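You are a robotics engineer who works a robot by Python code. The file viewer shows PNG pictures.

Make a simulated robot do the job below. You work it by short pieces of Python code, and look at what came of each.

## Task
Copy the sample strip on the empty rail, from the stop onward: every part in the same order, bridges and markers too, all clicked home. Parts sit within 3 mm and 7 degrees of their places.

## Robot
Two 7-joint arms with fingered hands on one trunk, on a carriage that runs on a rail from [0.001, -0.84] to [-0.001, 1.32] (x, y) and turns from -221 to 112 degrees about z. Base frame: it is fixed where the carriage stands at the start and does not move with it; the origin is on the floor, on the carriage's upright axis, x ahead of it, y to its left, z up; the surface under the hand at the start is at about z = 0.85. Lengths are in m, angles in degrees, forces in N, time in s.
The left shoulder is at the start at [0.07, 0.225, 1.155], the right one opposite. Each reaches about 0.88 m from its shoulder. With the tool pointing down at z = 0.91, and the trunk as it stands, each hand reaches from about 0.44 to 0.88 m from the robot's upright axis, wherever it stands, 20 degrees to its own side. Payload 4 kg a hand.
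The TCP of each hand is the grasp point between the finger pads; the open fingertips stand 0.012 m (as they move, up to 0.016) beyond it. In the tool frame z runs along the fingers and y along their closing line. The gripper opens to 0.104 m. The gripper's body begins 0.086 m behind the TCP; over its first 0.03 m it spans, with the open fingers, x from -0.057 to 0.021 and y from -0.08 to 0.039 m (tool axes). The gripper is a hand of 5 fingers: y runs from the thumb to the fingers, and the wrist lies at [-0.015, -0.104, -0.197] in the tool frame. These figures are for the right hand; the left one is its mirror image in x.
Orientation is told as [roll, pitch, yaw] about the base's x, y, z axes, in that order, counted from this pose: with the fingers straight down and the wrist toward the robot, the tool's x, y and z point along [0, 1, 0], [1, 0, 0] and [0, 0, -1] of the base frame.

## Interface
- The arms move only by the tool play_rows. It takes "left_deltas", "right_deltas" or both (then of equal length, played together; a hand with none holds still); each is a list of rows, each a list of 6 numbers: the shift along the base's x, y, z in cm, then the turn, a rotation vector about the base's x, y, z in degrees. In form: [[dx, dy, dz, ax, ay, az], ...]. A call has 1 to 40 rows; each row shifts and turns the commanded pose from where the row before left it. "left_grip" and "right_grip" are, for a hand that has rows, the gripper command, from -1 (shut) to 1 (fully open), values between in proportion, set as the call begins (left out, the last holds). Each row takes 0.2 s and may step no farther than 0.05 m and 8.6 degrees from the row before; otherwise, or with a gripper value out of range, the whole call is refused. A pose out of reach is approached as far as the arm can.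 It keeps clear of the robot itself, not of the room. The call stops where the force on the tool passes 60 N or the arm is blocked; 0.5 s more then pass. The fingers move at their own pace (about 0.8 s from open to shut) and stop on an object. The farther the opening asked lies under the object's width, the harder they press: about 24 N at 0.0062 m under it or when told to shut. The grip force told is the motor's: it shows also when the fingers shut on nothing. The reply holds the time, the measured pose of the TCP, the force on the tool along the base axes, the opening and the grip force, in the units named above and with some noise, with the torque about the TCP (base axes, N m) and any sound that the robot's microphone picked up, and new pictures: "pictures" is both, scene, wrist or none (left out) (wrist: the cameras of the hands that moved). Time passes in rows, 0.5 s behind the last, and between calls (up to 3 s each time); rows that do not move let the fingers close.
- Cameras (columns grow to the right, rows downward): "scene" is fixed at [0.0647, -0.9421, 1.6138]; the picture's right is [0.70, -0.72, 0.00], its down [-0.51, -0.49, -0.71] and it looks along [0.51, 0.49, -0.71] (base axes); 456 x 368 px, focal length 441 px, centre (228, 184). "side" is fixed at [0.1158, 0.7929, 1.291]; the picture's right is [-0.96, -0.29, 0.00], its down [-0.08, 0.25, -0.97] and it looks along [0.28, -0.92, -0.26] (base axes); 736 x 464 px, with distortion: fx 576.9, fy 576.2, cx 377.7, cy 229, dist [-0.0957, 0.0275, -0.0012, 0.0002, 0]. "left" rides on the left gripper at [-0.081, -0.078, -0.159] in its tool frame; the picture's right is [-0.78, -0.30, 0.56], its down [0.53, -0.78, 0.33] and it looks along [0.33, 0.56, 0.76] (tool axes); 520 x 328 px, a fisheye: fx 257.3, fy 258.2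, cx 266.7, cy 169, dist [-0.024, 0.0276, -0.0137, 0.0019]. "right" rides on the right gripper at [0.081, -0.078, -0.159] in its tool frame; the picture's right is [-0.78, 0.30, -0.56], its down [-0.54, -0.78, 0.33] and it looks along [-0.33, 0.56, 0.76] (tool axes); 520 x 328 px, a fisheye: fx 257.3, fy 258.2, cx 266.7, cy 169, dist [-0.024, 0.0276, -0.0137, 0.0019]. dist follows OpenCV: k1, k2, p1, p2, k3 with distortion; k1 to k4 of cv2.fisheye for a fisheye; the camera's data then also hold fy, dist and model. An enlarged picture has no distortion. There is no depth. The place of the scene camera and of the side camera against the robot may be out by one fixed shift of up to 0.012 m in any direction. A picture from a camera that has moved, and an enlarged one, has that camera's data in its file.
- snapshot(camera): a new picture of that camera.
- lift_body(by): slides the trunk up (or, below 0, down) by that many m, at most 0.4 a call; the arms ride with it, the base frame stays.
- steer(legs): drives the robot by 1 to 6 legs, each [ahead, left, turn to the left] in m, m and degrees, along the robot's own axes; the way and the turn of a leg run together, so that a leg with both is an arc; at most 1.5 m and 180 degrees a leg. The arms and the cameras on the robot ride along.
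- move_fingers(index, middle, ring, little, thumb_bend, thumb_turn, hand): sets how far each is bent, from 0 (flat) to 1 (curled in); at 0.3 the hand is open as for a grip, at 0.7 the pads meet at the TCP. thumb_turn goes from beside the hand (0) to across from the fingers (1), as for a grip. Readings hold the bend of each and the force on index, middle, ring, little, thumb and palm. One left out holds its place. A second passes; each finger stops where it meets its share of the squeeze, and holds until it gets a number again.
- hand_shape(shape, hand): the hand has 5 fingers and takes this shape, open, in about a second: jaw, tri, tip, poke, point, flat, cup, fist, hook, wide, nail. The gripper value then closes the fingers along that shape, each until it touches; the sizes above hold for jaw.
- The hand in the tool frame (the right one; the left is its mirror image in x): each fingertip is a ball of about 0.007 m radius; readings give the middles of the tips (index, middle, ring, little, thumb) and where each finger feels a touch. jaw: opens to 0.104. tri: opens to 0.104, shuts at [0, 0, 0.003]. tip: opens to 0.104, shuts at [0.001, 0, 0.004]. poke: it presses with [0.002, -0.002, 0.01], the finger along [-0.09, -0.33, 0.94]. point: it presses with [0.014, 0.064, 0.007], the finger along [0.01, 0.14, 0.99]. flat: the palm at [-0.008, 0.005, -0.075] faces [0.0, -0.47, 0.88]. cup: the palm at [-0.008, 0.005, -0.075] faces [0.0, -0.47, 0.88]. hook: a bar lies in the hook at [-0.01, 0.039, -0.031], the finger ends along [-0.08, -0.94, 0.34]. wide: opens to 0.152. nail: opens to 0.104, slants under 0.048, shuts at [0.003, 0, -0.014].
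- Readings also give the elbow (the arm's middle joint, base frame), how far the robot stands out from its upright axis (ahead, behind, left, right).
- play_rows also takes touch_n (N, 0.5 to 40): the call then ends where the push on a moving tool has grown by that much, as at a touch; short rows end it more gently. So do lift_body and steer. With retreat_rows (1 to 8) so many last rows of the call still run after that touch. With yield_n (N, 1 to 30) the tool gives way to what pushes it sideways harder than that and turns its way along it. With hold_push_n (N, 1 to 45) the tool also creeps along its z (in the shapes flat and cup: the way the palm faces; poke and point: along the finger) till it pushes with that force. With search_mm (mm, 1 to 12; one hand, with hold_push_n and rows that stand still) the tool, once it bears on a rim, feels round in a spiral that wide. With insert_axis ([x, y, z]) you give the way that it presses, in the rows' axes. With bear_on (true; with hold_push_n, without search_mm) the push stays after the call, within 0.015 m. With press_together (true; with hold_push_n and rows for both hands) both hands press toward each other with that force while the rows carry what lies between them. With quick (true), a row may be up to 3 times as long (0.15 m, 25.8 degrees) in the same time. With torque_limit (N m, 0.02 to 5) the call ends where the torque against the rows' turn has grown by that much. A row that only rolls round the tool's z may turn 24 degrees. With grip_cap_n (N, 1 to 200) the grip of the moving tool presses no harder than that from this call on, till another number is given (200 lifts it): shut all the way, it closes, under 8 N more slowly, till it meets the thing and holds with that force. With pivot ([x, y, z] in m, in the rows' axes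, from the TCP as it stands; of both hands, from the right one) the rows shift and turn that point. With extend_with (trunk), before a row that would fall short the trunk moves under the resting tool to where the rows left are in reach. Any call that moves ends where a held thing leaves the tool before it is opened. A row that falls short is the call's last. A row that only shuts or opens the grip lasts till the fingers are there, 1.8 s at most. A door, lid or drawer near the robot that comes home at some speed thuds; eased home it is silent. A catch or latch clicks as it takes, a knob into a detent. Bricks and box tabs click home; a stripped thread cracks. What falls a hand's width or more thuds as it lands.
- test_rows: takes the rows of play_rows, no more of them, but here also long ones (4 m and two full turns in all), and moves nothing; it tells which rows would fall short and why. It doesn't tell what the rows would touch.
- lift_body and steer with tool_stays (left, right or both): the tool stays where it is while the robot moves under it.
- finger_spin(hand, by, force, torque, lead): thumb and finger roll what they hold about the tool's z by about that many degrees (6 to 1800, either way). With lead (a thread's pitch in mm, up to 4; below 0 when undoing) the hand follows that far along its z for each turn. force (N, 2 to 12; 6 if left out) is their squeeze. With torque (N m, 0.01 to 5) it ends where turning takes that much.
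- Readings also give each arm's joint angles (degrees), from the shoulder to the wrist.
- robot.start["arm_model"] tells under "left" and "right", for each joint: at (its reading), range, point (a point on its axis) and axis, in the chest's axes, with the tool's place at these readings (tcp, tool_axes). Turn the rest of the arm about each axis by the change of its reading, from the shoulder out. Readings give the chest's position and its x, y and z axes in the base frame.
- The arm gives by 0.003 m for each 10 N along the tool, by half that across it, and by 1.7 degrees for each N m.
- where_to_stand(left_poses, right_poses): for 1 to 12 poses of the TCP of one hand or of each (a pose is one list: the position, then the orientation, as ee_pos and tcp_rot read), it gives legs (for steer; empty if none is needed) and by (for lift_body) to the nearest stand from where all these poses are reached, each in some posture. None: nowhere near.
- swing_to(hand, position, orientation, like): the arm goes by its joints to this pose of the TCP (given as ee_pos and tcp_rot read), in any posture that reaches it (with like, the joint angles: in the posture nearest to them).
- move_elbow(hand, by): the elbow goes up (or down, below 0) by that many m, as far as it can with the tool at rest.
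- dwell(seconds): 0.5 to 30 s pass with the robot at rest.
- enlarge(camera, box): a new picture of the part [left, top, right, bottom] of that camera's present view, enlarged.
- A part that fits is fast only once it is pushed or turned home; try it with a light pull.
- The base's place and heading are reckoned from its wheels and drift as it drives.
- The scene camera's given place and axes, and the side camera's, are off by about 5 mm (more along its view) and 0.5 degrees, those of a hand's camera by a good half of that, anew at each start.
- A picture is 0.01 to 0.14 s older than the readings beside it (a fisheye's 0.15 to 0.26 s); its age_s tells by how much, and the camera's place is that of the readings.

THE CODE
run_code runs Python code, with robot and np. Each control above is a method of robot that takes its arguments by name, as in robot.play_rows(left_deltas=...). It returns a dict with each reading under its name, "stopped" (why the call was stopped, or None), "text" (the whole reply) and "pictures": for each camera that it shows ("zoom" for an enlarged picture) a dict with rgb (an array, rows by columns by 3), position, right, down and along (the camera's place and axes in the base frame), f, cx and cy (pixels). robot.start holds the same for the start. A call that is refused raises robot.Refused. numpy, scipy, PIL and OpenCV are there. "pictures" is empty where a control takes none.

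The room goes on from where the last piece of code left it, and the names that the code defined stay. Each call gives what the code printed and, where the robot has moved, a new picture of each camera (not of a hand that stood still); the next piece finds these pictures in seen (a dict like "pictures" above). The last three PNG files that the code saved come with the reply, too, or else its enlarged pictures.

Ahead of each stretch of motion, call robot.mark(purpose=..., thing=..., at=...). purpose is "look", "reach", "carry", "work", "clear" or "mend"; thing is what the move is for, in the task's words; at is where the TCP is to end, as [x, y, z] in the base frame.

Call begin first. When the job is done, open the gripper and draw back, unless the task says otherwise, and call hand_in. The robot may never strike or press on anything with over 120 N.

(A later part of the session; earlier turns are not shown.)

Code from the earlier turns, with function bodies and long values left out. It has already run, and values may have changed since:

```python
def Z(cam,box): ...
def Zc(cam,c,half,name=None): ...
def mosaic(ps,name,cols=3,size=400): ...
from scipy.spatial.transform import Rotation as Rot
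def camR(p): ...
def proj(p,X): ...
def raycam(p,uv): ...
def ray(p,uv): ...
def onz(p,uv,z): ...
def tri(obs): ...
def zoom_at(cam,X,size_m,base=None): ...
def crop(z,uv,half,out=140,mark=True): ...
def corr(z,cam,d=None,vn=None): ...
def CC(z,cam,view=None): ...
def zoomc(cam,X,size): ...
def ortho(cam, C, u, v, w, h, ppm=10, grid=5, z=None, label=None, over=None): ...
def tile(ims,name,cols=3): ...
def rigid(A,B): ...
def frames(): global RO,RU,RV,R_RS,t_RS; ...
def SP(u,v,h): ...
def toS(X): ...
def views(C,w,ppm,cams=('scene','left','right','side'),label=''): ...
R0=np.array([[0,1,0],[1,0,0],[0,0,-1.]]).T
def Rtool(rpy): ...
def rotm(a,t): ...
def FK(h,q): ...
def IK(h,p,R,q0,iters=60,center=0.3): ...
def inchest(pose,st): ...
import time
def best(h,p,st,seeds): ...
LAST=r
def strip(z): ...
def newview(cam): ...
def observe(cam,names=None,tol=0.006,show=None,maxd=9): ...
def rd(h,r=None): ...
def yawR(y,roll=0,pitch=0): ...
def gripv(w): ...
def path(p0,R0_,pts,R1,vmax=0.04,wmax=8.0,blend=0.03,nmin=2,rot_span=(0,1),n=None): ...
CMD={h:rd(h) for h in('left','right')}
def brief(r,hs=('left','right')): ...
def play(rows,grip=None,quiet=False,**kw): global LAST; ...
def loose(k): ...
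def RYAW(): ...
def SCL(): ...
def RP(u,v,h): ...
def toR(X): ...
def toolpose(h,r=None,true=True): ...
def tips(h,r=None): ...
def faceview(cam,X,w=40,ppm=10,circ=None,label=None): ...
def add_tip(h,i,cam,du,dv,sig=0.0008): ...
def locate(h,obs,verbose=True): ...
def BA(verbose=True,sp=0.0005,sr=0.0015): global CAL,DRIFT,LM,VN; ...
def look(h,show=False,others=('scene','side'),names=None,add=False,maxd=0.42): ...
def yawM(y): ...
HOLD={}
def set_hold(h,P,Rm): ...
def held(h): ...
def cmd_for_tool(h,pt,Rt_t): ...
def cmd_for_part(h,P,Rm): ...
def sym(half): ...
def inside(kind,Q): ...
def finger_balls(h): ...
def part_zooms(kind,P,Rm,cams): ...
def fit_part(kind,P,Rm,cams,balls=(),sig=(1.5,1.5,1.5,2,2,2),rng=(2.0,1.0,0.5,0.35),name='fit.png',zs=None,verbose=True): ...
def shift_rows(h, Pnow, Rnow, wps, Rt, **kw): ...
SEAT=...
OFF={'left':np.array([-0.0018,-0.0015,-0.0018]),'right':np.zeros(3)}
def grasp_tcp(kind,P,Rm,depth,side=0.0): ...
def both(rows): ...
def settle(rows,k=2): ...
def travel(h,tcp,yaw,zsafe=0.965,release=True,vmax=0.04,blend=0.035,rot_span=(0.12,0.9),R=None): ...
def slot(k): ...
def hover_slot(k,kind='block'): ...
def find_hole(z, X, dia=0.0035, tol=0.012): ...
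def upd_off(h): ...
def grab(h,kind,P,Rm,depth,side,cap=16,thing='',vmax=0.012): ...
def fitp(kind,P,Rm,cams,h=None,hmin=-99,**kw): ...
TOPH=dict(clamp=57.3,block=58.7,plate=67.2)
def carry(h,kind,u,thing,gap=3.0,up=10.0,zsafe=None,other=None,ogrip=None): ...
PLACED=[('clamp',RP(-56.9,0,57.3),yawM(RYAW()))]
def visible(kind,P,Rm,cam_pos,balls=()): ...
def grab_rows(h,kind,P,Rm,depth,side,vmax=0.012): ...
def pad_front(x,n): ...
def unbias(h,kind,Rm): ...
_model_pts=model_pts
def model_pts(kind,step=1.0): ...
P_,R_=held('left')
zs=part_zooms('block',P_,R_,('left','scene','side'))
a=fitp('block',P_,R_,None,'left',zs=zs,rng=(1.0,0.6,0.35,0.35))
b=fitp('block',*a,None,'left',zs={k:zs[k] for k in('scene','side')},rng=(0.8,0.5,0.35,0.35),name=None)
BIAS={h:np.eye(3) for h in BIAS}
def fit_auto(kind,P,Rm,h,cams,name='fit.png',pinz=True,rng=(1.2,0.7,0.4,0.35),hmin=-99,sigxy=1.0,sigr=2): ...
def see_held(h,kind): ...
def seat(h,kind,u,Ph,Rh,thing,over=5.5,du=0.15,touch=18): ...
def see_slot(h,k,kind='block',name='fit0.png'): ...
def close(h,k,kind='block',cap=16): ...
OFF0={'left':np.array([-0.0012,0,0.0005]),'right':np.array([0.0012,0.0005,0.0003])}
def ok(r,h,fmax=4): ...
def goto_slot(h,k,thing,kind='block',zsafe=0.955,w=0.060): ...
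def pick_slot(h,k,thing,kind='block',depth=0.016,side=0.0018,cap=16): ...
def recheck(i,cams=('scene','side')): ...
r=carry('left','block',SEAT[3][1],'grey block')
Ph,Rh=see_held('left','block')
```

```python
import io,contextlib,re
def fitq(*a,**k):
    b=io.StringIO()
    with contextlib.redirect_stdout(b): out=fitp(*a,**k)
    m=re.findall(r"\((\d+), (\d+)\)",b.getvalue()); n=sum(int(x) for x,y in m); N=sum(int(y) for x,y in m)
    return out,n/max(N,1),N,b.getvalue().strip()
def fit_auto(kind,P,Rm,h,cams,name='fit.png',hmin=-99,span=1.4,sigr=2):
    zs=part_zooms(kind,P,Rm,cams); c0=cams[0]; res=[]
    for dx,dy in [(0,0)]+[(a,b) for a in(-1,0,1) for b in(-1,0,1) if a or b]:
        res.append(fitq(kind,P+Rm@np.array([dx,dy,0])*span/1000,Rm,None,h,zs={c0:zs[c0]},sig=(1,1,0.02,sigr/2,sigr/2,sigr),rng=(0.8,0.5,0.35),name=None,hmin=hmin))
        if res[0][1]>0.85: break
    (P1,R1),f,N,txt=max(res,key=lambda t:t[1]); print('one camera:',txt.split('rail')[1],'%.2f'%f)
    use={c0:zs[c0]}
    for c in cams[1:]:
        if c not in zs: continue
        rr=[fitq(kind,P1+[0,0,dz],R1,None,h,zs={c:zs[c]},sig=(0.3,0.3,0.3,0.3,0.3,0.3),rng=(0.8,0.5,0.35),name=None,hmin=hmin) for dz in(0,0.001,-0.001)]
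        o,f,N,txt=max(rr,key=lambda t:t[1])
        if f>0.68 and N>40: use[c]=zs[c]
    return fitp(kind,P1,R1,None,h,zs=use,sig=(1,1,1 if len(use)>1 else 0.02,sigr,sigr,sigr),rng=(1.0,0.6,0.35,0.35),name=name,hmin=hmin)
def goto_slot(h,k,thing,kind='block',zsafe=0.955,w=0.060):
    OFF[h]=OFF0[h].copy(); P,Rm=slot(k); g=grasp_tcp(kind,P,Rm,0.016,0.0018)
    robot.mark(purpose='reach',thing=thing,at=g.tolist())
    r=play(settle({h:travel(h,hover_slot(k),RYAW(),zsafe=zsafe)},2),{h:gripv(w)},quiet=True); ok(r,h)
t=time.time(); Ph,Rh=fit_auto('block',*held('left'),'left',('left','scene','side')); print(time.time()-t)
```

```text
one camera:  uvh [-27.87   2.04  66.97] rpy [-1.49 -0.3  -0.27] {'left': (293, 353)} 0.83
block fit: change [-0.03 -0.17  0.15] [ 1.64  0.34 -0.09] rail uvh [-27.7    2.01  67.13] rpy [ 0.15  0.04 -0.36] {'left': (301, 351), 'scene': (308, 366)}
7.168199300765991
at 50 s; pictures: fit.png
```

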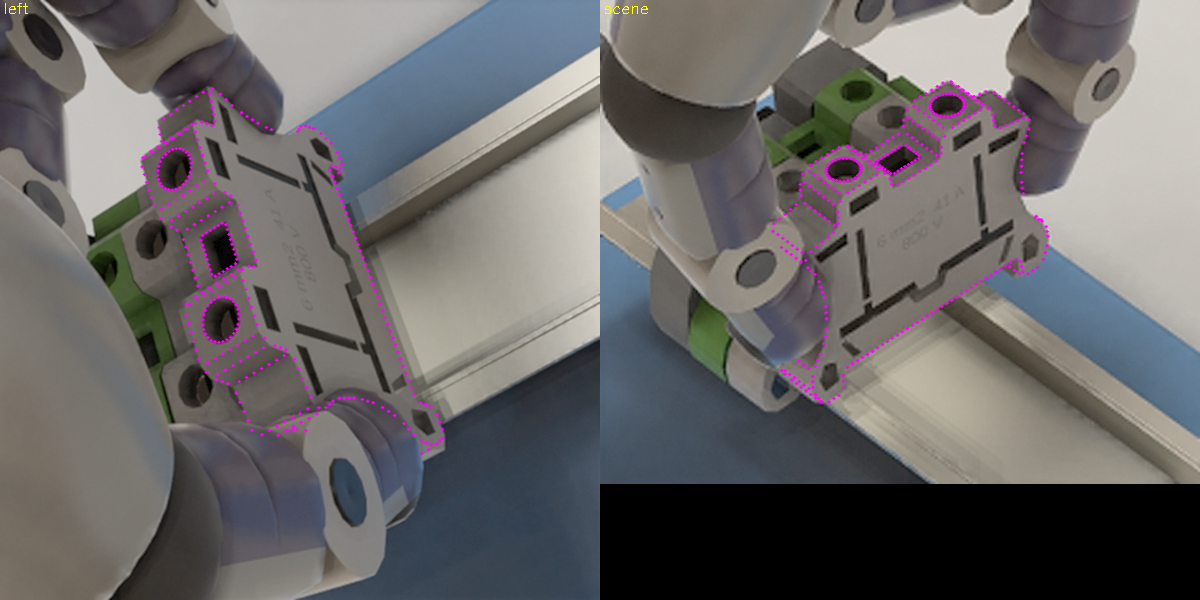

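```python
def seat(h,kind,u,Ph,Rh,thing,over=5.5,du=0.0,touch=18):
    top=TOPH[kind]
    robot.mark(purpose='work',thing='click '+thing+' home',at=(toolpose(h)[0]+RP(u,0,top)-Ph).tolist())
    rows=shift_rows(h,Ph,Rh,[RP(u+du,0,top+6.3),RP(u+du,0,top-over)],yawM(RYAW()),vmax=0.0035,blend=0.0015,rot_span=(0,0.3))
    r=play({h:np.r_[rows,np.zeros((1,6))]},touch_n=touch)
    snap='snap' in r['text']
    look(h)
    out=fit_auto(kind,RP(u,0,top),yawM(RYAW()),h,(h,'scene','side'),name='fit_seat.png')
    if snap: PLACED.append((kind,RP(u,0,top),yawM(RYAW())))
    print('SNAP',snap)
    return snap,out
snap,_=seat('left','block',SEAT[3][1],Ph,Rh,'the grey block')
```

```text
left pos [0.5117, -0.3309, 0.9061] rot [0.7, -0.4, 0.7] F [2.2, 2.2, 5.6] T [0.01, 0.02, 0.01] open 0.0355 gf 16.2
   tips [-0.0011, 0.0227, 0.0039] [-0.0005, -0.0261, 0.0024] ff [17.0, 0.1, 0.0, 0.1, 15.7, 0.0] q [72.9, 12.0, -81.7, 105.4, 38.2, -90.7, 75.3]
   t 51.8 stopped None ["left joints allow a turn about the tool's z of: [220.0, -110.0]", 'heard: snap']
left view 16 n 12 / 12 ['RA', 'RC', 'RD', 'RS2', 'Q1', 'Q2', 'L1', 'F1', 'F2', 'S2', 'S4', 'S6'] res 0.04 true tcp [ 0.511  -0.3304  0.9055] [ 0.76 -0.46  0.67] true-cmd [1.2 1.2 3.7]
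one camera:  uvh [-29.82   0.08  58.9 ] rpy [0.19 0.14 0.16] {'left': (315, 357)} 0.88
block fit: change [-0.04 -0.01  0.12] [ 0.1   0.1  -0.01] rail uvh [-29.81   0.04  59.02] rpy [0.28 0.24 0.15] {'left': (311, 358), 'scene': (307, 371), 'side': (155, 197)}
SNAP True
at 52 s; pictures: scene, left, side, fit_seat.png
```

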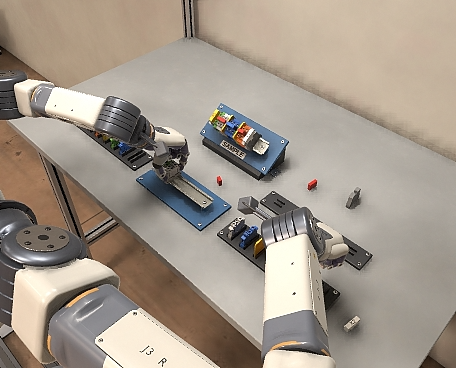

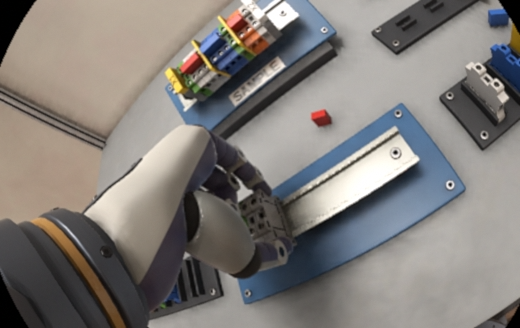

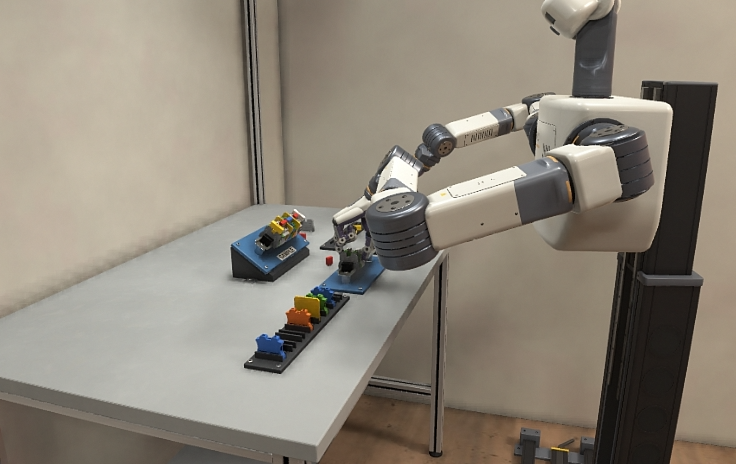

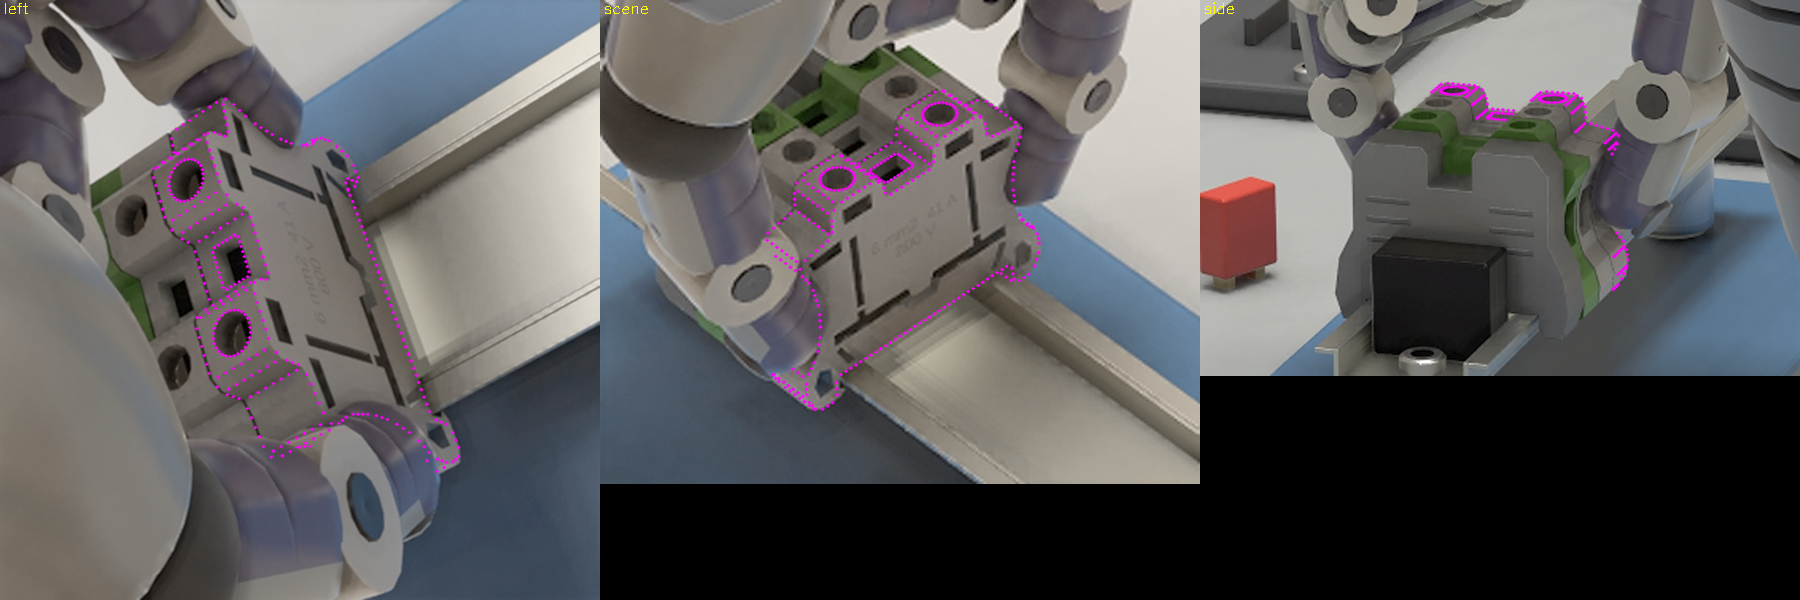

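```python
def switch(hout,kout,hin,kin,thing,kind='block',depth=0.016,side=0.0018,cap=16,target=None,w=0.060):
    Pg,Rg=see_slot(hin,kin,kind,name=None); assert np.linalg.norm(Pg-slot(kin)[0])<0.002
    ri,g=grab_rows(hin,kind,Pg,yawM(RYAW()),depth,side)
    OFF[hout]=OFF0[hout].copy(); ro=travel(hout,hover_slot(kout) if target is None else target,RYAW(),zsafe=0.955)
    robot.mark(purpose='reach',thing=thing,at=g.tolist())
    r=play({hin:pad_front(ri,len(ro)),hout:ro},{hout:gripv(w)},quiet=True); ok(r,hin); ok(r,hout)
    r=close(hin,kin,kind,cap); assert r[hin+'_opening']>0.028
switch('left','L7','right','Q5','grey block')
r=carry('right','block',SEAT[4][1],'grey block',zsafe=0.958); ok(r,'right')
Ph,Rh=see_held('right','block')
```

```text
right view 8 n 6 / 6 ['RC', 'RS2', 'Q1', 'Q3', 'F1', 'F2'] res 0.02 true tcp [ 0.5112 -0.7197  0.9138] [ 0.13  0.07 -0.1 ] true-cmd [0.6 0.6 0.7]
block fit: change [-0.02 -0.09 -0.  ] [ 0.21  0.24 -0.15] rail uvh [358.96  -0.02  35.23] rpy [ 0.21  0.24 -0.15] {'right': (266, 283)}
right pos [0.5119, -0.7191, 0.8854] rot [-0.1, -0.2, 0.6] F [-0.4, 0.2, 0.0] T [0.0, -0.01, -0.04] open 0.0345 gf 16.4
   tips [0.0002, 0.023, 0.0036] [0.0, -0.0269, 0.0029] ff [15.0, 0.1, 0.0, 0.0, 15.0, 0.0] q [61.0, 100.9, -79.2, 125.8, 52.2, -46.7, 55.5]
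   t 57.5 stopped None ["right joints allow a turn about the tool's z of: [120.0, -210.0]"]
[[0.0004, 0.0184, 0.0046], None, None, None, [0.0004, -0.0214, 0.0022]]
right view 9 n 4 / 4 ['RC', 'Q1', 'F1', 'F2'] res 0.01 true tcp [ 0.5115 -0.7199  0.8861] [-0.03 -0.22  0.49] true-cmd [0.5 0.2 1.7]
block fit: change [ 0.14 -0.41 -0.  ] [0.11 0.61 0.1 ] rail uvh [359.28   0.14  35.23] rpy [0.11 0.61 0.11] {'right': (252, 279)}
hold [  1.8   0.3 -11.7]
right pos [0.5106, -0.3441, 0.9181] rot [-0.2, -0.9, 0.4] F [-0.2, -0.4, -0.4] T [-0.01, 0.02, 0.0] open 0.0338 gf 15.8
   tips [0.0002, 0.023, 0.0036] [0.0, -0.0269, 0.0029] ff [15.2, 0.1, 0.0, 0.1, 15.1, 0.0] q [71.9, 32.9, -78.5, 121.0, 39.3, -102.2, 90.8]
   t 61.7 stopped None ["right joints allow a turn about the tool's z of: [80.0, -250.0]"]
right view 10 n 10 / 10 ['RA', 'RB', 'RD', 'RS1', 'Q1', 'Q2', 'L1', 'L2', 'S1', 'S2'] res 0.03 true tcp [ 0.5085 -0.3449  0.9175] [-0.15 -0.95  0.37] true-cmd [-1.3 -0.1 -0.4]
expected [-17.78  -1.9   66.82]
one camera:  uvh [-17.19   0.14  66.83] rpy [-0.38 -0.87  0.06] {'right': (258, 302)} 0.85
block fit: change [-0.53  0.63  1.18] [ 0.14  0.72 -0.35] rail uvh [-17.83  -0.41  68.  ] rpy [-0.24 -0.15 -0.29] {'right': (258, 300), 'side': (161, 297)}
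at 62 s; pictures: scene, right, left, side, fit0.png, fit.png
```

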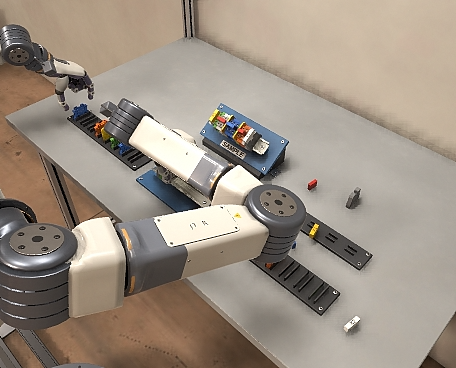

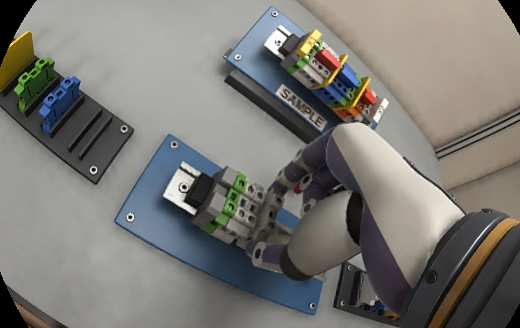

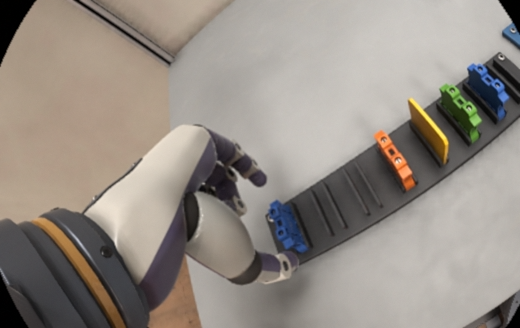

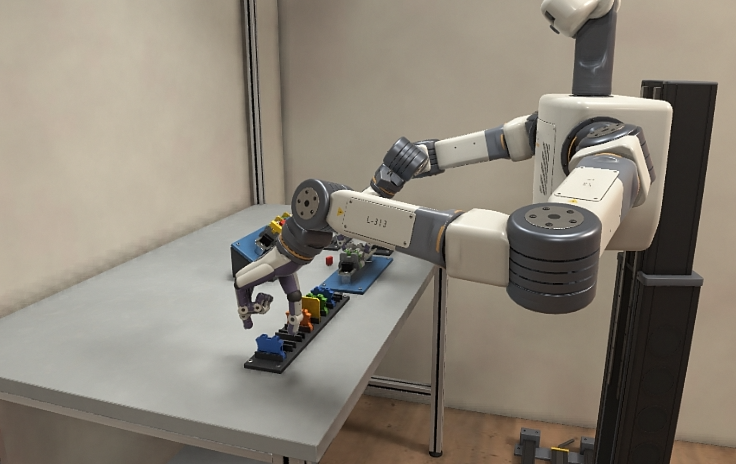

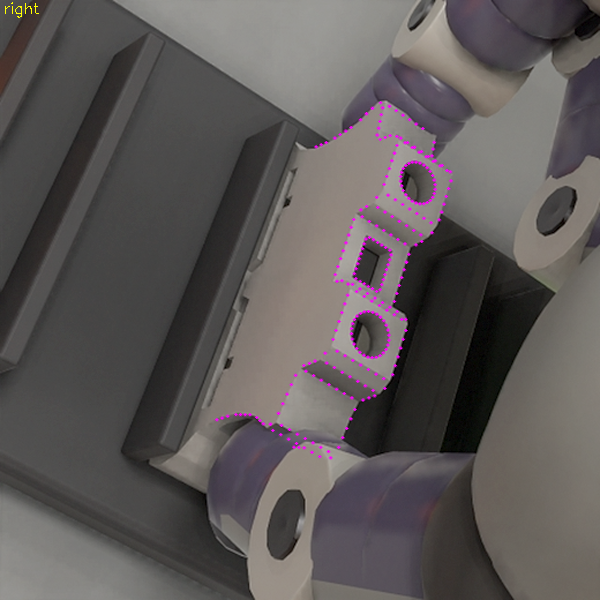

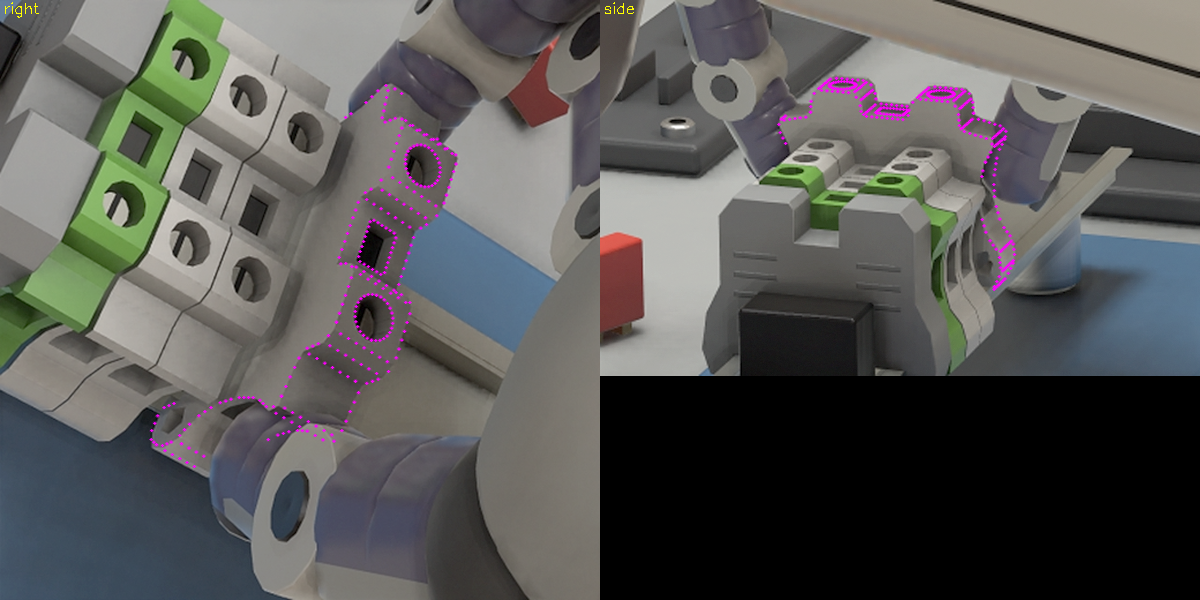

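```python
snap,_=seat('right','block',SEAT[4][1],Ph+RU*0.0002,Rh,'the grey block')
assert snap
def hover_plate(k):
    P,Rm=slot(k); return grasp_tcp('plate',P,Rm,0.010,0.0)+[0,0,0.022]
OFF['right']=OFF0['right'].copy()
robot.mark(purpose='reach',thing='yellow plate',at=(hover_plate('Q2')-[0,0,0.022]).tolist())
r=play(settle({'right':travel('right',hover_plate('Q2'),RYAW(),zsafe=0.955)}),{'right':gripv(0.062)}); ok(r,'right')
Pg,Rg=see_slot('right','Q2','plate')
# the sample's plate, for its height and outline
zs={c:zoomc(c,SP(-15.05,0,55),0.07) for c in('scene','side')}
_=fitp('plate',SP(-15.05,0,67.2),R_RS@yawM(RYAW()),None,zs={'scene':zs['scene']},hmin=-12,sig=(0.02,1,1,1,1,1),name='fit2.png'); print(toS(_[0]))
```

```text
right pos [0.5102, -0.3406, 0.9069] rot [0.3, -0.7, 0.4] F [0.2, -1.7, 7.0] T [-0.03, 0.06, -0.01] open 0.0338 gf 16.2
   tips [0.0002, 0.023, 0.0036] [-0.0012, -0.0266, 0.0034] ff [16.9, 0.0, 0.0, 0.0, 16.2, 0.0] q [70.6, 32.5, -79.1, 120.2, 37.8, -101.1, 91.1]
   t 63.3 stopped None ["right joints allow a turn about the tool's z of: [80.0, -250.0]", 'heard: snap']
right view 11 n 10 / 10 ['RA', 'RB', 'RD', 'RS1', 'Q1', 'Q2', 'L1', 'L2', 'S1', 'S2'] res 0.08 true tcp [ 0.5097 -0.3403  0.9068] [ 0.32 -0.67  0.44] true-cmd [-0.5  1.   3.4]
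one camera:  uvh [-21.05   0.08  58.9 ] rpy [ 0.37  0.69 -0.06] {'right': (185, 224)} 0.83
block fit: change [-0.09  0.06  0.17] [ 0.83 -0.17 -0.04] rail uvh [-21.12  -0.01  59.07] rpy [ 1.2   0.52 -0.11] {'right': (196, 236), 'side': (161, 210)}
SNAP True
right pos [0.5111, -0.6105, 0.922] rot [0.3, 0.1, 0.1] F [-0.3, -0.3, -0.2] T [0.02, -0.01, 0.02] open 0.0643 gf 0.1
   tips [0.0002, 0.038, 0.0044] [0.0002, -0.04, 0.003] ff [0.0, 0.0, 0.1, 0.0, 0.0, 0.0] q [68.4, 86.3, -75.8, 134.2, 49.9, -69.3, 68.8]
   t 66.2 stopped None ["right joints allow a turn about the tool's z of: [100.0, -230.0]"]
right view 12 n 9 / 9 ['RC', 'RD', 'RS2', 'Q1', 'Q4', 'Q2', 'F1', 'F2', 'S4'] res 0.04 true tcp [ 0.5108 -0.6112  0.9218] [0.39 0.05 0.09] true-cmd [ 0.8 -1.   0.4]
plate fit: change [-0.31  0.09 -0.  ] [-0.03  0.1  -0.06] rail uvh [250.17  -0.31  43.9 ] rpy [-0.03  0.1  -0.06] {'right': (171, 174)}
plate fit: change [-0.    0.03 -0.11] [-0.09  0.04 -0.  ] rail uvh [-15.11 166.39 103.21] rpy [ -0.08 -34.95  -0.01] {'scene': (116, 129)}
[-15.0805  -0.0001  67.0854]
at 66 s; pictures: scene, right, side, fit_seat.png, fit0.png, fit2.png
```

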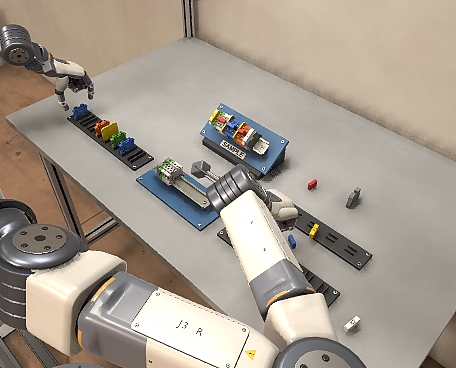

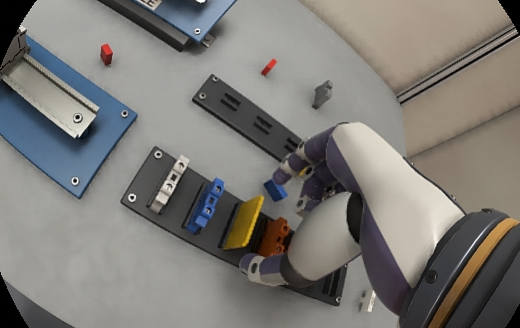

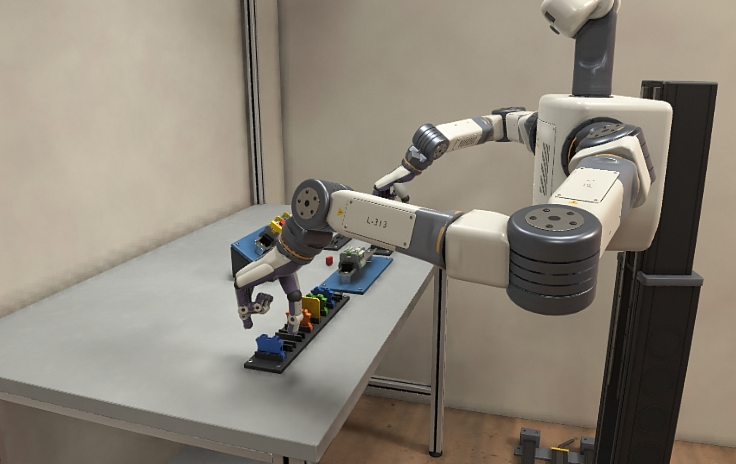

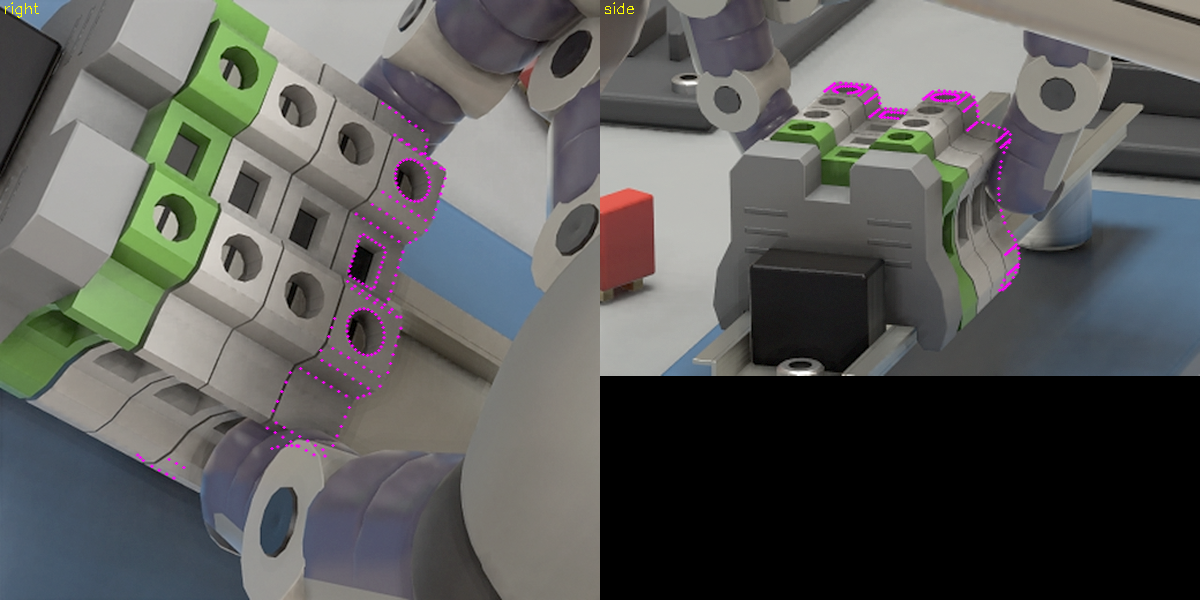

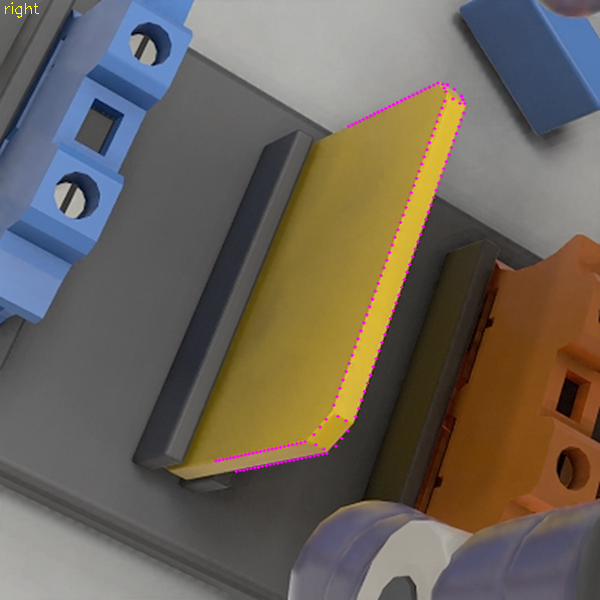

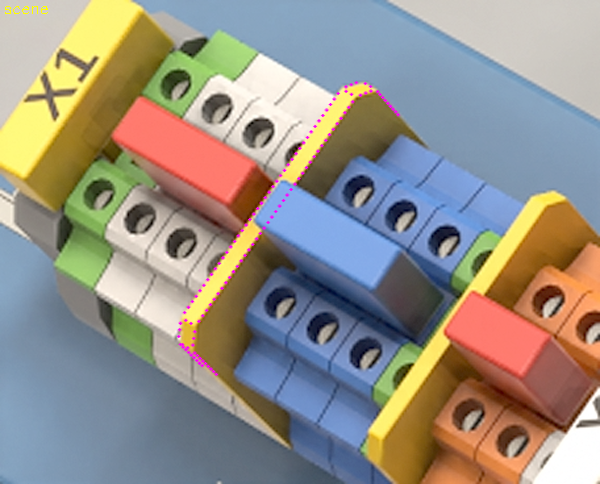

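```python
rows,g=grab_rows('right','plate',Pg,yawM(RYAW()),0.011,0.0)
robot.mark(purpose='reach',thing='yellow plate',at=g.tolist())
r=play({'right':rows},quiet=True); ok(r,'right')
r=close('right','Q2','plate',cap=14)
```

```text
right pos [0.5109, -0.6068, 0.8991] rot [-0.4, 0.1, 0.0] F [-1.1, 0.5, 0.1] T [-0.02, 0.02, -0.03] open 0.0418 gf 14.0
   tips [0.0013, 0.0273, 0.0042] [-0.0003, -0.0299, 0.0028] ff [12.6, 0.0, 0.0, 0.0, 12.4, 0.0] q [65.7, 84.8, -77.6, 133.5, 45.2, -68.3, 71.0]
   t 68.8 stopped None ["right joints allow a turn about the tool's z of: [100.0, -230.0]"]
[[-0.0002, 0.0229, 0.0041], None, None, None, [0.0, -0.0241, 0.0039]]
right view 13 n 10 / 10 ['RC', 'RD', 'RS2', 'Q1', 'Q3', 'Q4', 'Q2', 'F1', 'F2', 'S4'] res 0.03 true tcp [ 0.5105 -0.6062  0.8999] [-0.32 -0.03 -0.02] true-cmd [0.3 2.3 1.5]
plate fit: change [ 0.31  0.12 -0.  ] [ 0.25  1.53 -0.2 ] rail uvh [250.15   0.31  43.9 ] rpy [ 0.25  1.53 -0.2 ] {'right': (114, 130)}
hold [-3.3  1.1 -6.5]
at 69 s; pictures: scene, right, side, fit0.png
```

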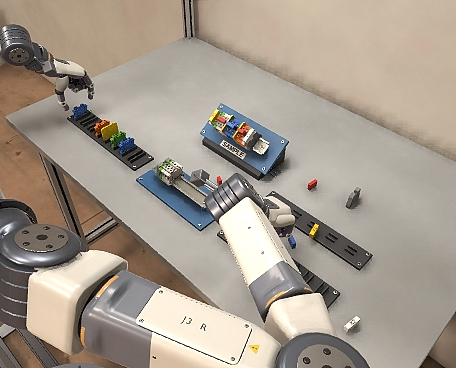

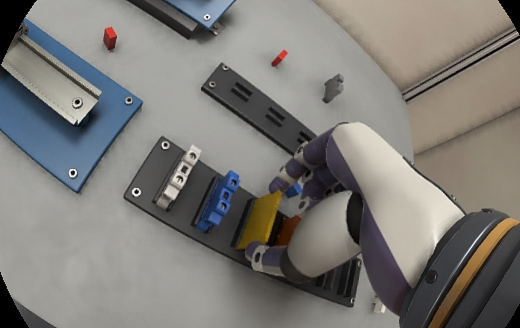

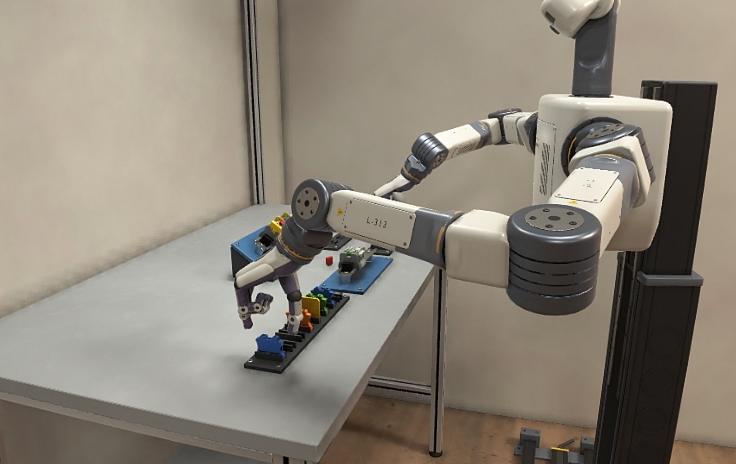

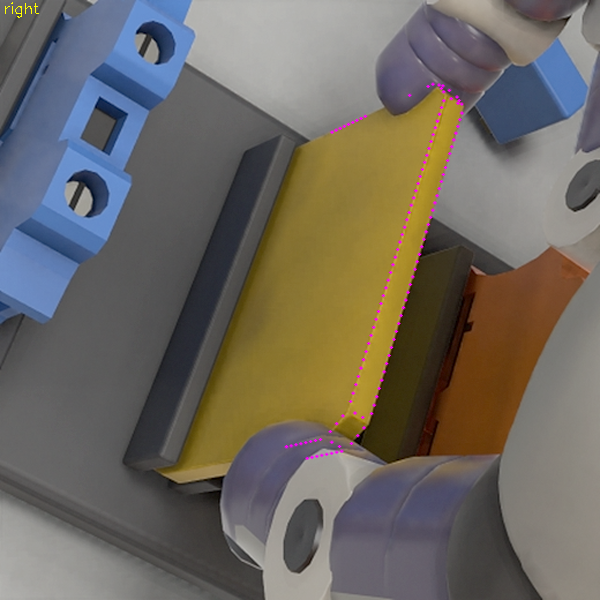

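```python
robot.mark(purpose='mend',thing='yellow plate, pinched off centre',at=(toolpose('right')[0]+[0,-0.003,-0.001]).tolist())
r=play({'right':[[0,0,0,0,0,0],[0.03,-0.15,-0.05,0.15,0,0],[0.02,-0.15,-0.05,0.15,0,0],[0]*6]},{'right':gripv(0.055)},quiet=True)
Pg,Rg=see_slot('right','Q2','plate'); p,Rt=toolpose('right'); d=Rt.T@(Pg-p); print('plate in tool',d*1000)
if abs(d[0])<0.0011:
    robot.mark(purpose='reach',thing='yellow plate',at=p.tolist())
    r=close('right','Q2','plate',cap=14)
```

```text
right view 14 n 10 / 10 ['RC', 'RD', 'RS2', 'Q1', 'Q3', 'Q4', 'Q2', 'F1', 'F2', 'S4'] res 0.03 true tcp [ 0.5115 -0.6106  0.8974] [-0.33  0.23 -0.15] true-cmd [0.8 0.9 0.1]
plate fit: change [ 0.  -0.4  0. ] [3.29 0.02 0.13] rail uvh [250.67   0.    43.9 ] rpy [3.29 0.02 0.13] {'right': (115, 174)}
plate in tool [ 0.4755 -0.2928 -9.0128]
right pos [0.512, -0.612, 0.8971] rot [0.2, 0.2, -0.1] F [0.2, -0.3, 0.0] T [-0.01, -0.01, -0.01] open 0.0344 gf 0.0
   tips [-0.0001, 0.0204, 0.0045] [0.0007, -0.0295, 0.0022] ff [0.6, 0.0, 0.0, 0.0, 0.0, 0.1] q [65.3, 85.7, -77.6, 133.1, 45.5, -66.6, 70.7]
   t 71.7 stopped None ["right joints allow a turn about the tool's z of: [100.0, -230.0]"]
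[[0.0067, 0.0219, 0.0042], None, None, None, None]
right view 15 n 10 / 10 ['RC', 'RD', 'RS2', 'Q1', 'Q3', 'Q4', 'Q2', 'F1', 'F2', 'S4'] res 0.03 true tcp [ 0.5118 -0.6125  0.8971] [ 0.32  0.13 -0.17] true-cmd [ 1.  -1.  -0.2]
plate fit: change [ 1.63 -0.13  0.  ] [ 0.03 -1.02  2.79] rail uvh [250.4    1.64  43.9 ] rpy [ 0.01 -1.02  2.79] {'right': (63, 135)}
hold [ 2.8  1.1 -9.3]
at 72 s; pictures: scene, right, side, fit0.png
```

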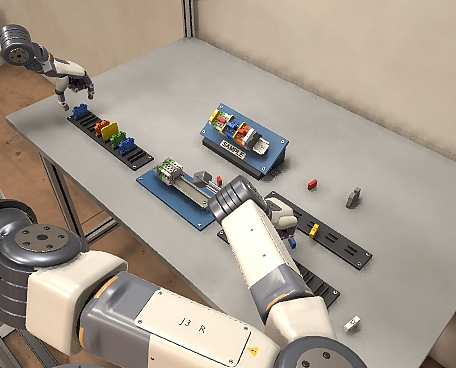

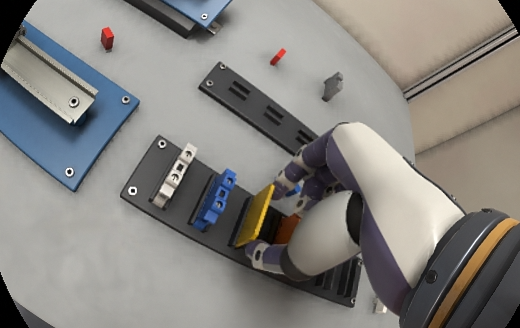

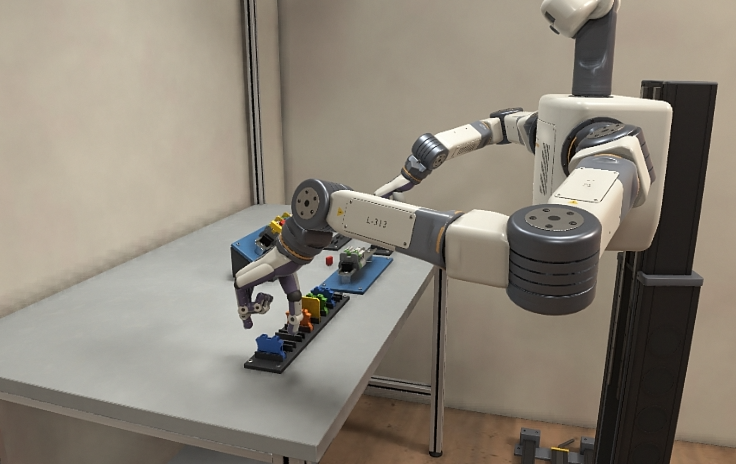

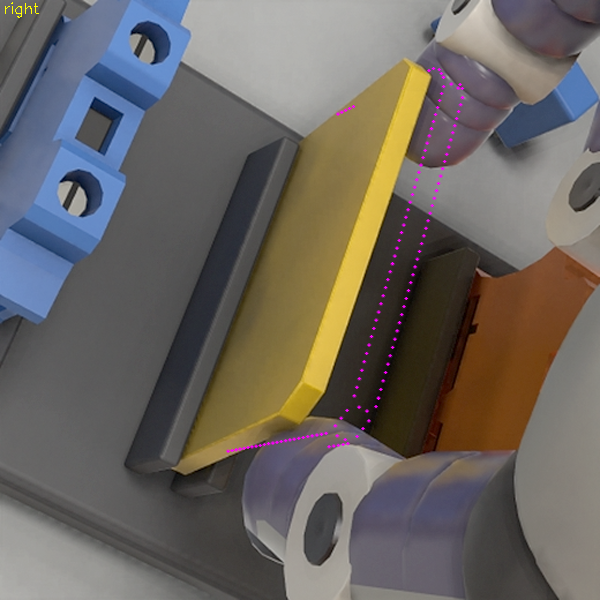

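```python
P_,R_=slot('Q2'); foot=P_-[0,0,0.0465]
for c in('scene','side'): newview(c)
zs=part_zooms('plate',P_,R_,('right',)); res=[]
for a in np.arange(-16,0,1.5):
    for dy in(-0.001,0,0.001):
        Rr=R_@Rot.from_euler('x',a,degrees=True).as_matrix()
        res.append(fitq('plate',foot+[0,dy,0]+Rr@[0,0,0.0465],Rr,None,'right',zs=zs,hmin=-33,sig=(1,1,0.1,2,1,2),rng=(1.5,0.8,0.4,0.35),name=None))
res.sort(key=lambda t:-t[1])
for t in res[:3]: print(t[3])
Pl,Rl=fitp('plate',*res[0][0],None,'right',zs=zs,hmin=-33,sig=(1,1,0.1,2,1,2),rng=(0.5,0.35),name='fit0.png')
p,Rt=toolpose('right'); tch=p+Rt@np.array(LAST['right_touch'][0]); print('touch point in the plate frame',Rl.T@(tch-Pl)*1000,'tips',(tips('right')-Pl)@Rl*1000)
tile([faceview('right',P_-[0,0,0.02],100,8),faceview('scene',P_-[0,0,0.02],100,8)],'m4.png',2)
```

```text
plate fit: change [ 1.05 -1.28 -0.  ] [ 1.25  0.96 -0.41] rail uvh [244.64   1.06  43.57] rpy [-7.25  0.9  -0.54] {'right': (185, 189)}
plate fit: change [ 1.   -1.03 -0.  ] [-0.18  1.04 -0.45] rail uvh [244.59   1.01  43.67] rpy [-7.18  0.98 -0.58] {'right': (185, 189)}
plate fit: change [ 1.11 -1.55 -0.  ] [ 2.56  0.67 -0.31] rail uvh [244.69   1.11  43.46] rpy [-7.44  0.62 -0.41] {'right': (183, 189)}
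plate fit: change [ 0.01 -0.   -0.  ] [ 0.05  0.09 -0.02] rail uvh [244.64   1.07  43.57] rpy [-7.2   0.99 -0.56] {'right': (185, 189)}
touch point in the plate frame [ 21.5718  -0.0435 -12.9217] tips [[ 20.1031  -6.7486 -14.1325]
 [-29.8284  -6.3536 -12.5127]]
at 72 s; pictures: fit0.png, m4.png
```

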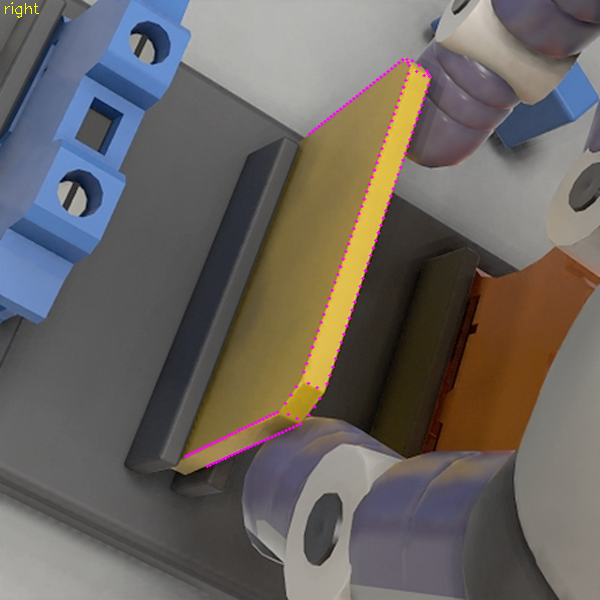

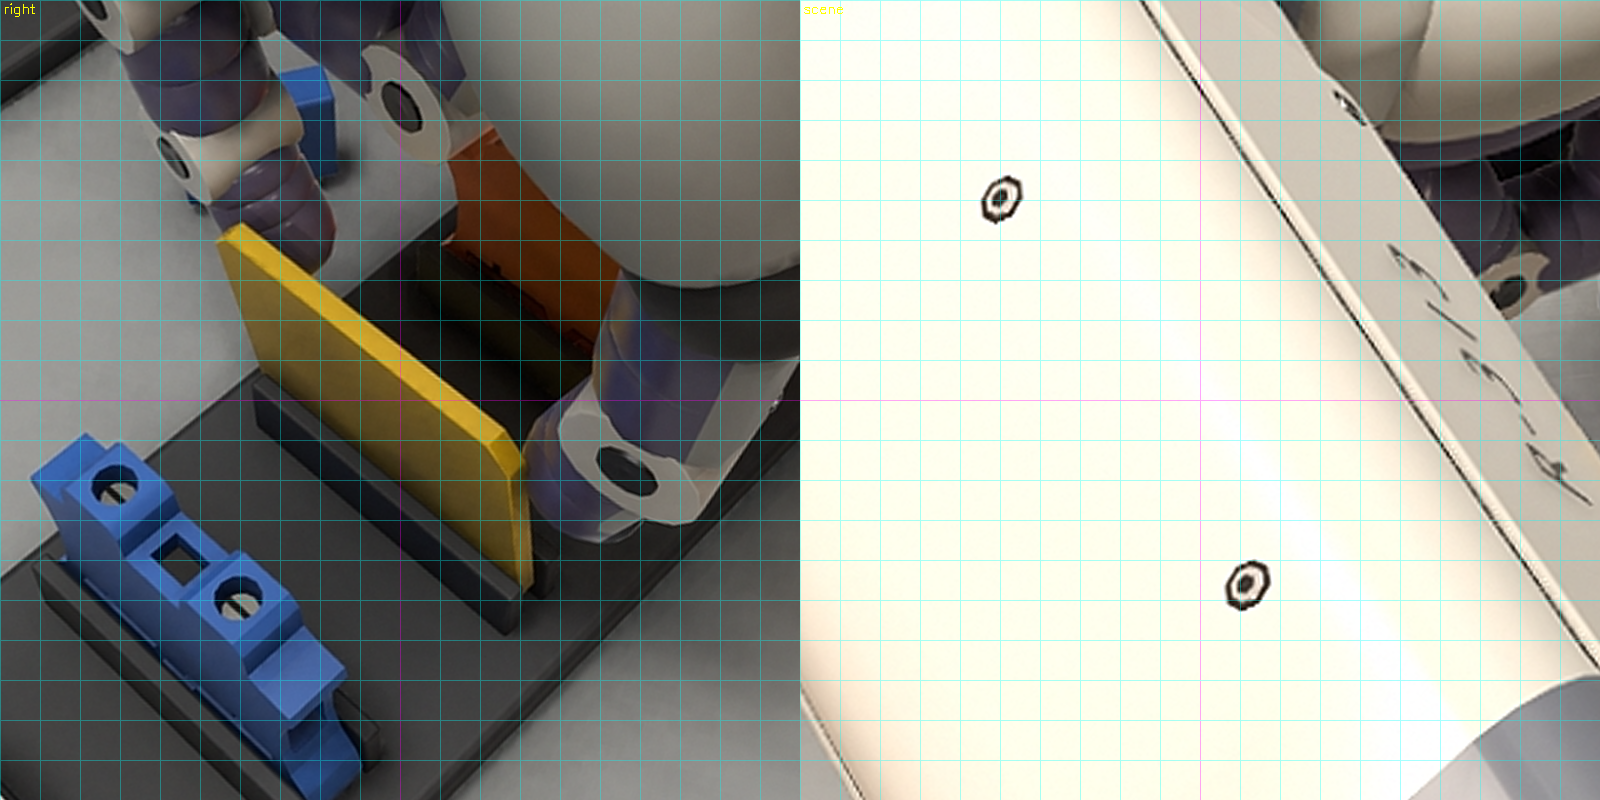

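```python
TIPB={'right':np.array([-0.0013,0,0.0033]),'left':np.array([0.0,0,0.0033])}
MEANOFF={'right':np.array([0.0006,0.0003,0.0004]),'left':np.array([-0.0006,-0.0002,0.0])}
def cmd_for_tool(h,pt,Rt_t,w=0.55):
    p,Rt=toolpose(h); off=w*(p-CMD[h][0])+(1-w)*MEANOFF[h]
    dR=Rot.from_matrix(Rt@R0.T)*CMD[h][1].inv(); dR=Rot.from_rotvec(dR.as_rotvec()*w)
    return pt-off,dR.inv()*Rot.from_matrix(Rt_t@R0.T)
def pinch_tcp(h,X,Rm): return X-Rm@R0@TIPB[h]
Rw=yawM(RYAW())@Rot.from_euler('x',-7.0,degrees=True).as_matrix()
X=Pl+Rl@np.array([-0.0005,-0.0002,-0.0125]); g=pinch_tcp('right',X,Rw)
p1,R1=cmd_for_tool('right',g,Rw@R0); print((p1-CMD['right'][0])*1000)
robot.mark(purpose='mend',thing='yellow plate, leaning in its slot',at=g.tolist())
rows=np.r_[np.zeros((2,6)),path(*CMD['right'],[p1],R1,vmax=0.003,wmax=3),np.zeros((2,6))]
r=play({'right':rows},{'right':gripv(0.058)})
look('right',others=())
(Pl2,Rl2)=fitp('plate',Pl,Rl,('right',),'right',hmin=-33,sig=(1,1,0.1,2,1,2),rng=(1.5,0.8,0.4,0.35),name='fit0.png')
def pinch_err(h,P,Rm):
    p,Rt=toolpose(h); return Rm.T@(p+Rt@TIPB[h]-P)*1000
print('pinch centre in the plate frame',pinch_err('right',Pl2,Rl2))
```

```text
[ 0.0407  7.818  -0.5612]
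right pos [0.5136, -0.6028, 0.8969] rot [-7.3, -0.2, 0.2] F [0.1, 0.1, 0.0] T [0.02, 0.01, -0.02] open 0.0584 gf 0.2
   tips [0.0001, 0.0352, 0.0032] [0.0, -0.0369, 0.0034] ff [0.0, 0.1, 0.0, 0.0, 0.0, 0.0] q [66.0, 79.3, -77.6, 134.0, 41.5, -78.1, 70.8]
   t 73.8 stopped None ["right joints allow a turn about the tool's z of: [100.0, -230.0]"]
right view 16 n 10 / 10 ['RC', 'RD', 'RS2', 'Q1', 'Q3', 'Q4', 'Q2', 'F1', 'F2', 'S4'] res 0.07 true tcp [ 0.5121 -0.6028  0.896 ] [-6.91  0.16  0.09] true-cmd [ 1.3  0.9 -0.8]
plate fit: change [-0.01 -0.3  -0.01] [ 0.37 -0.51  0.17] rail uvh [244.94   1.05  43.6 ] rpy [-6.83  0.5  -0.33] {'right': (186, 189)}
pinch centre in the plate frame [ -0.1199   1.4112 -13.1618]
at 74 s; pictures: scene, right, side, fit0.png
```

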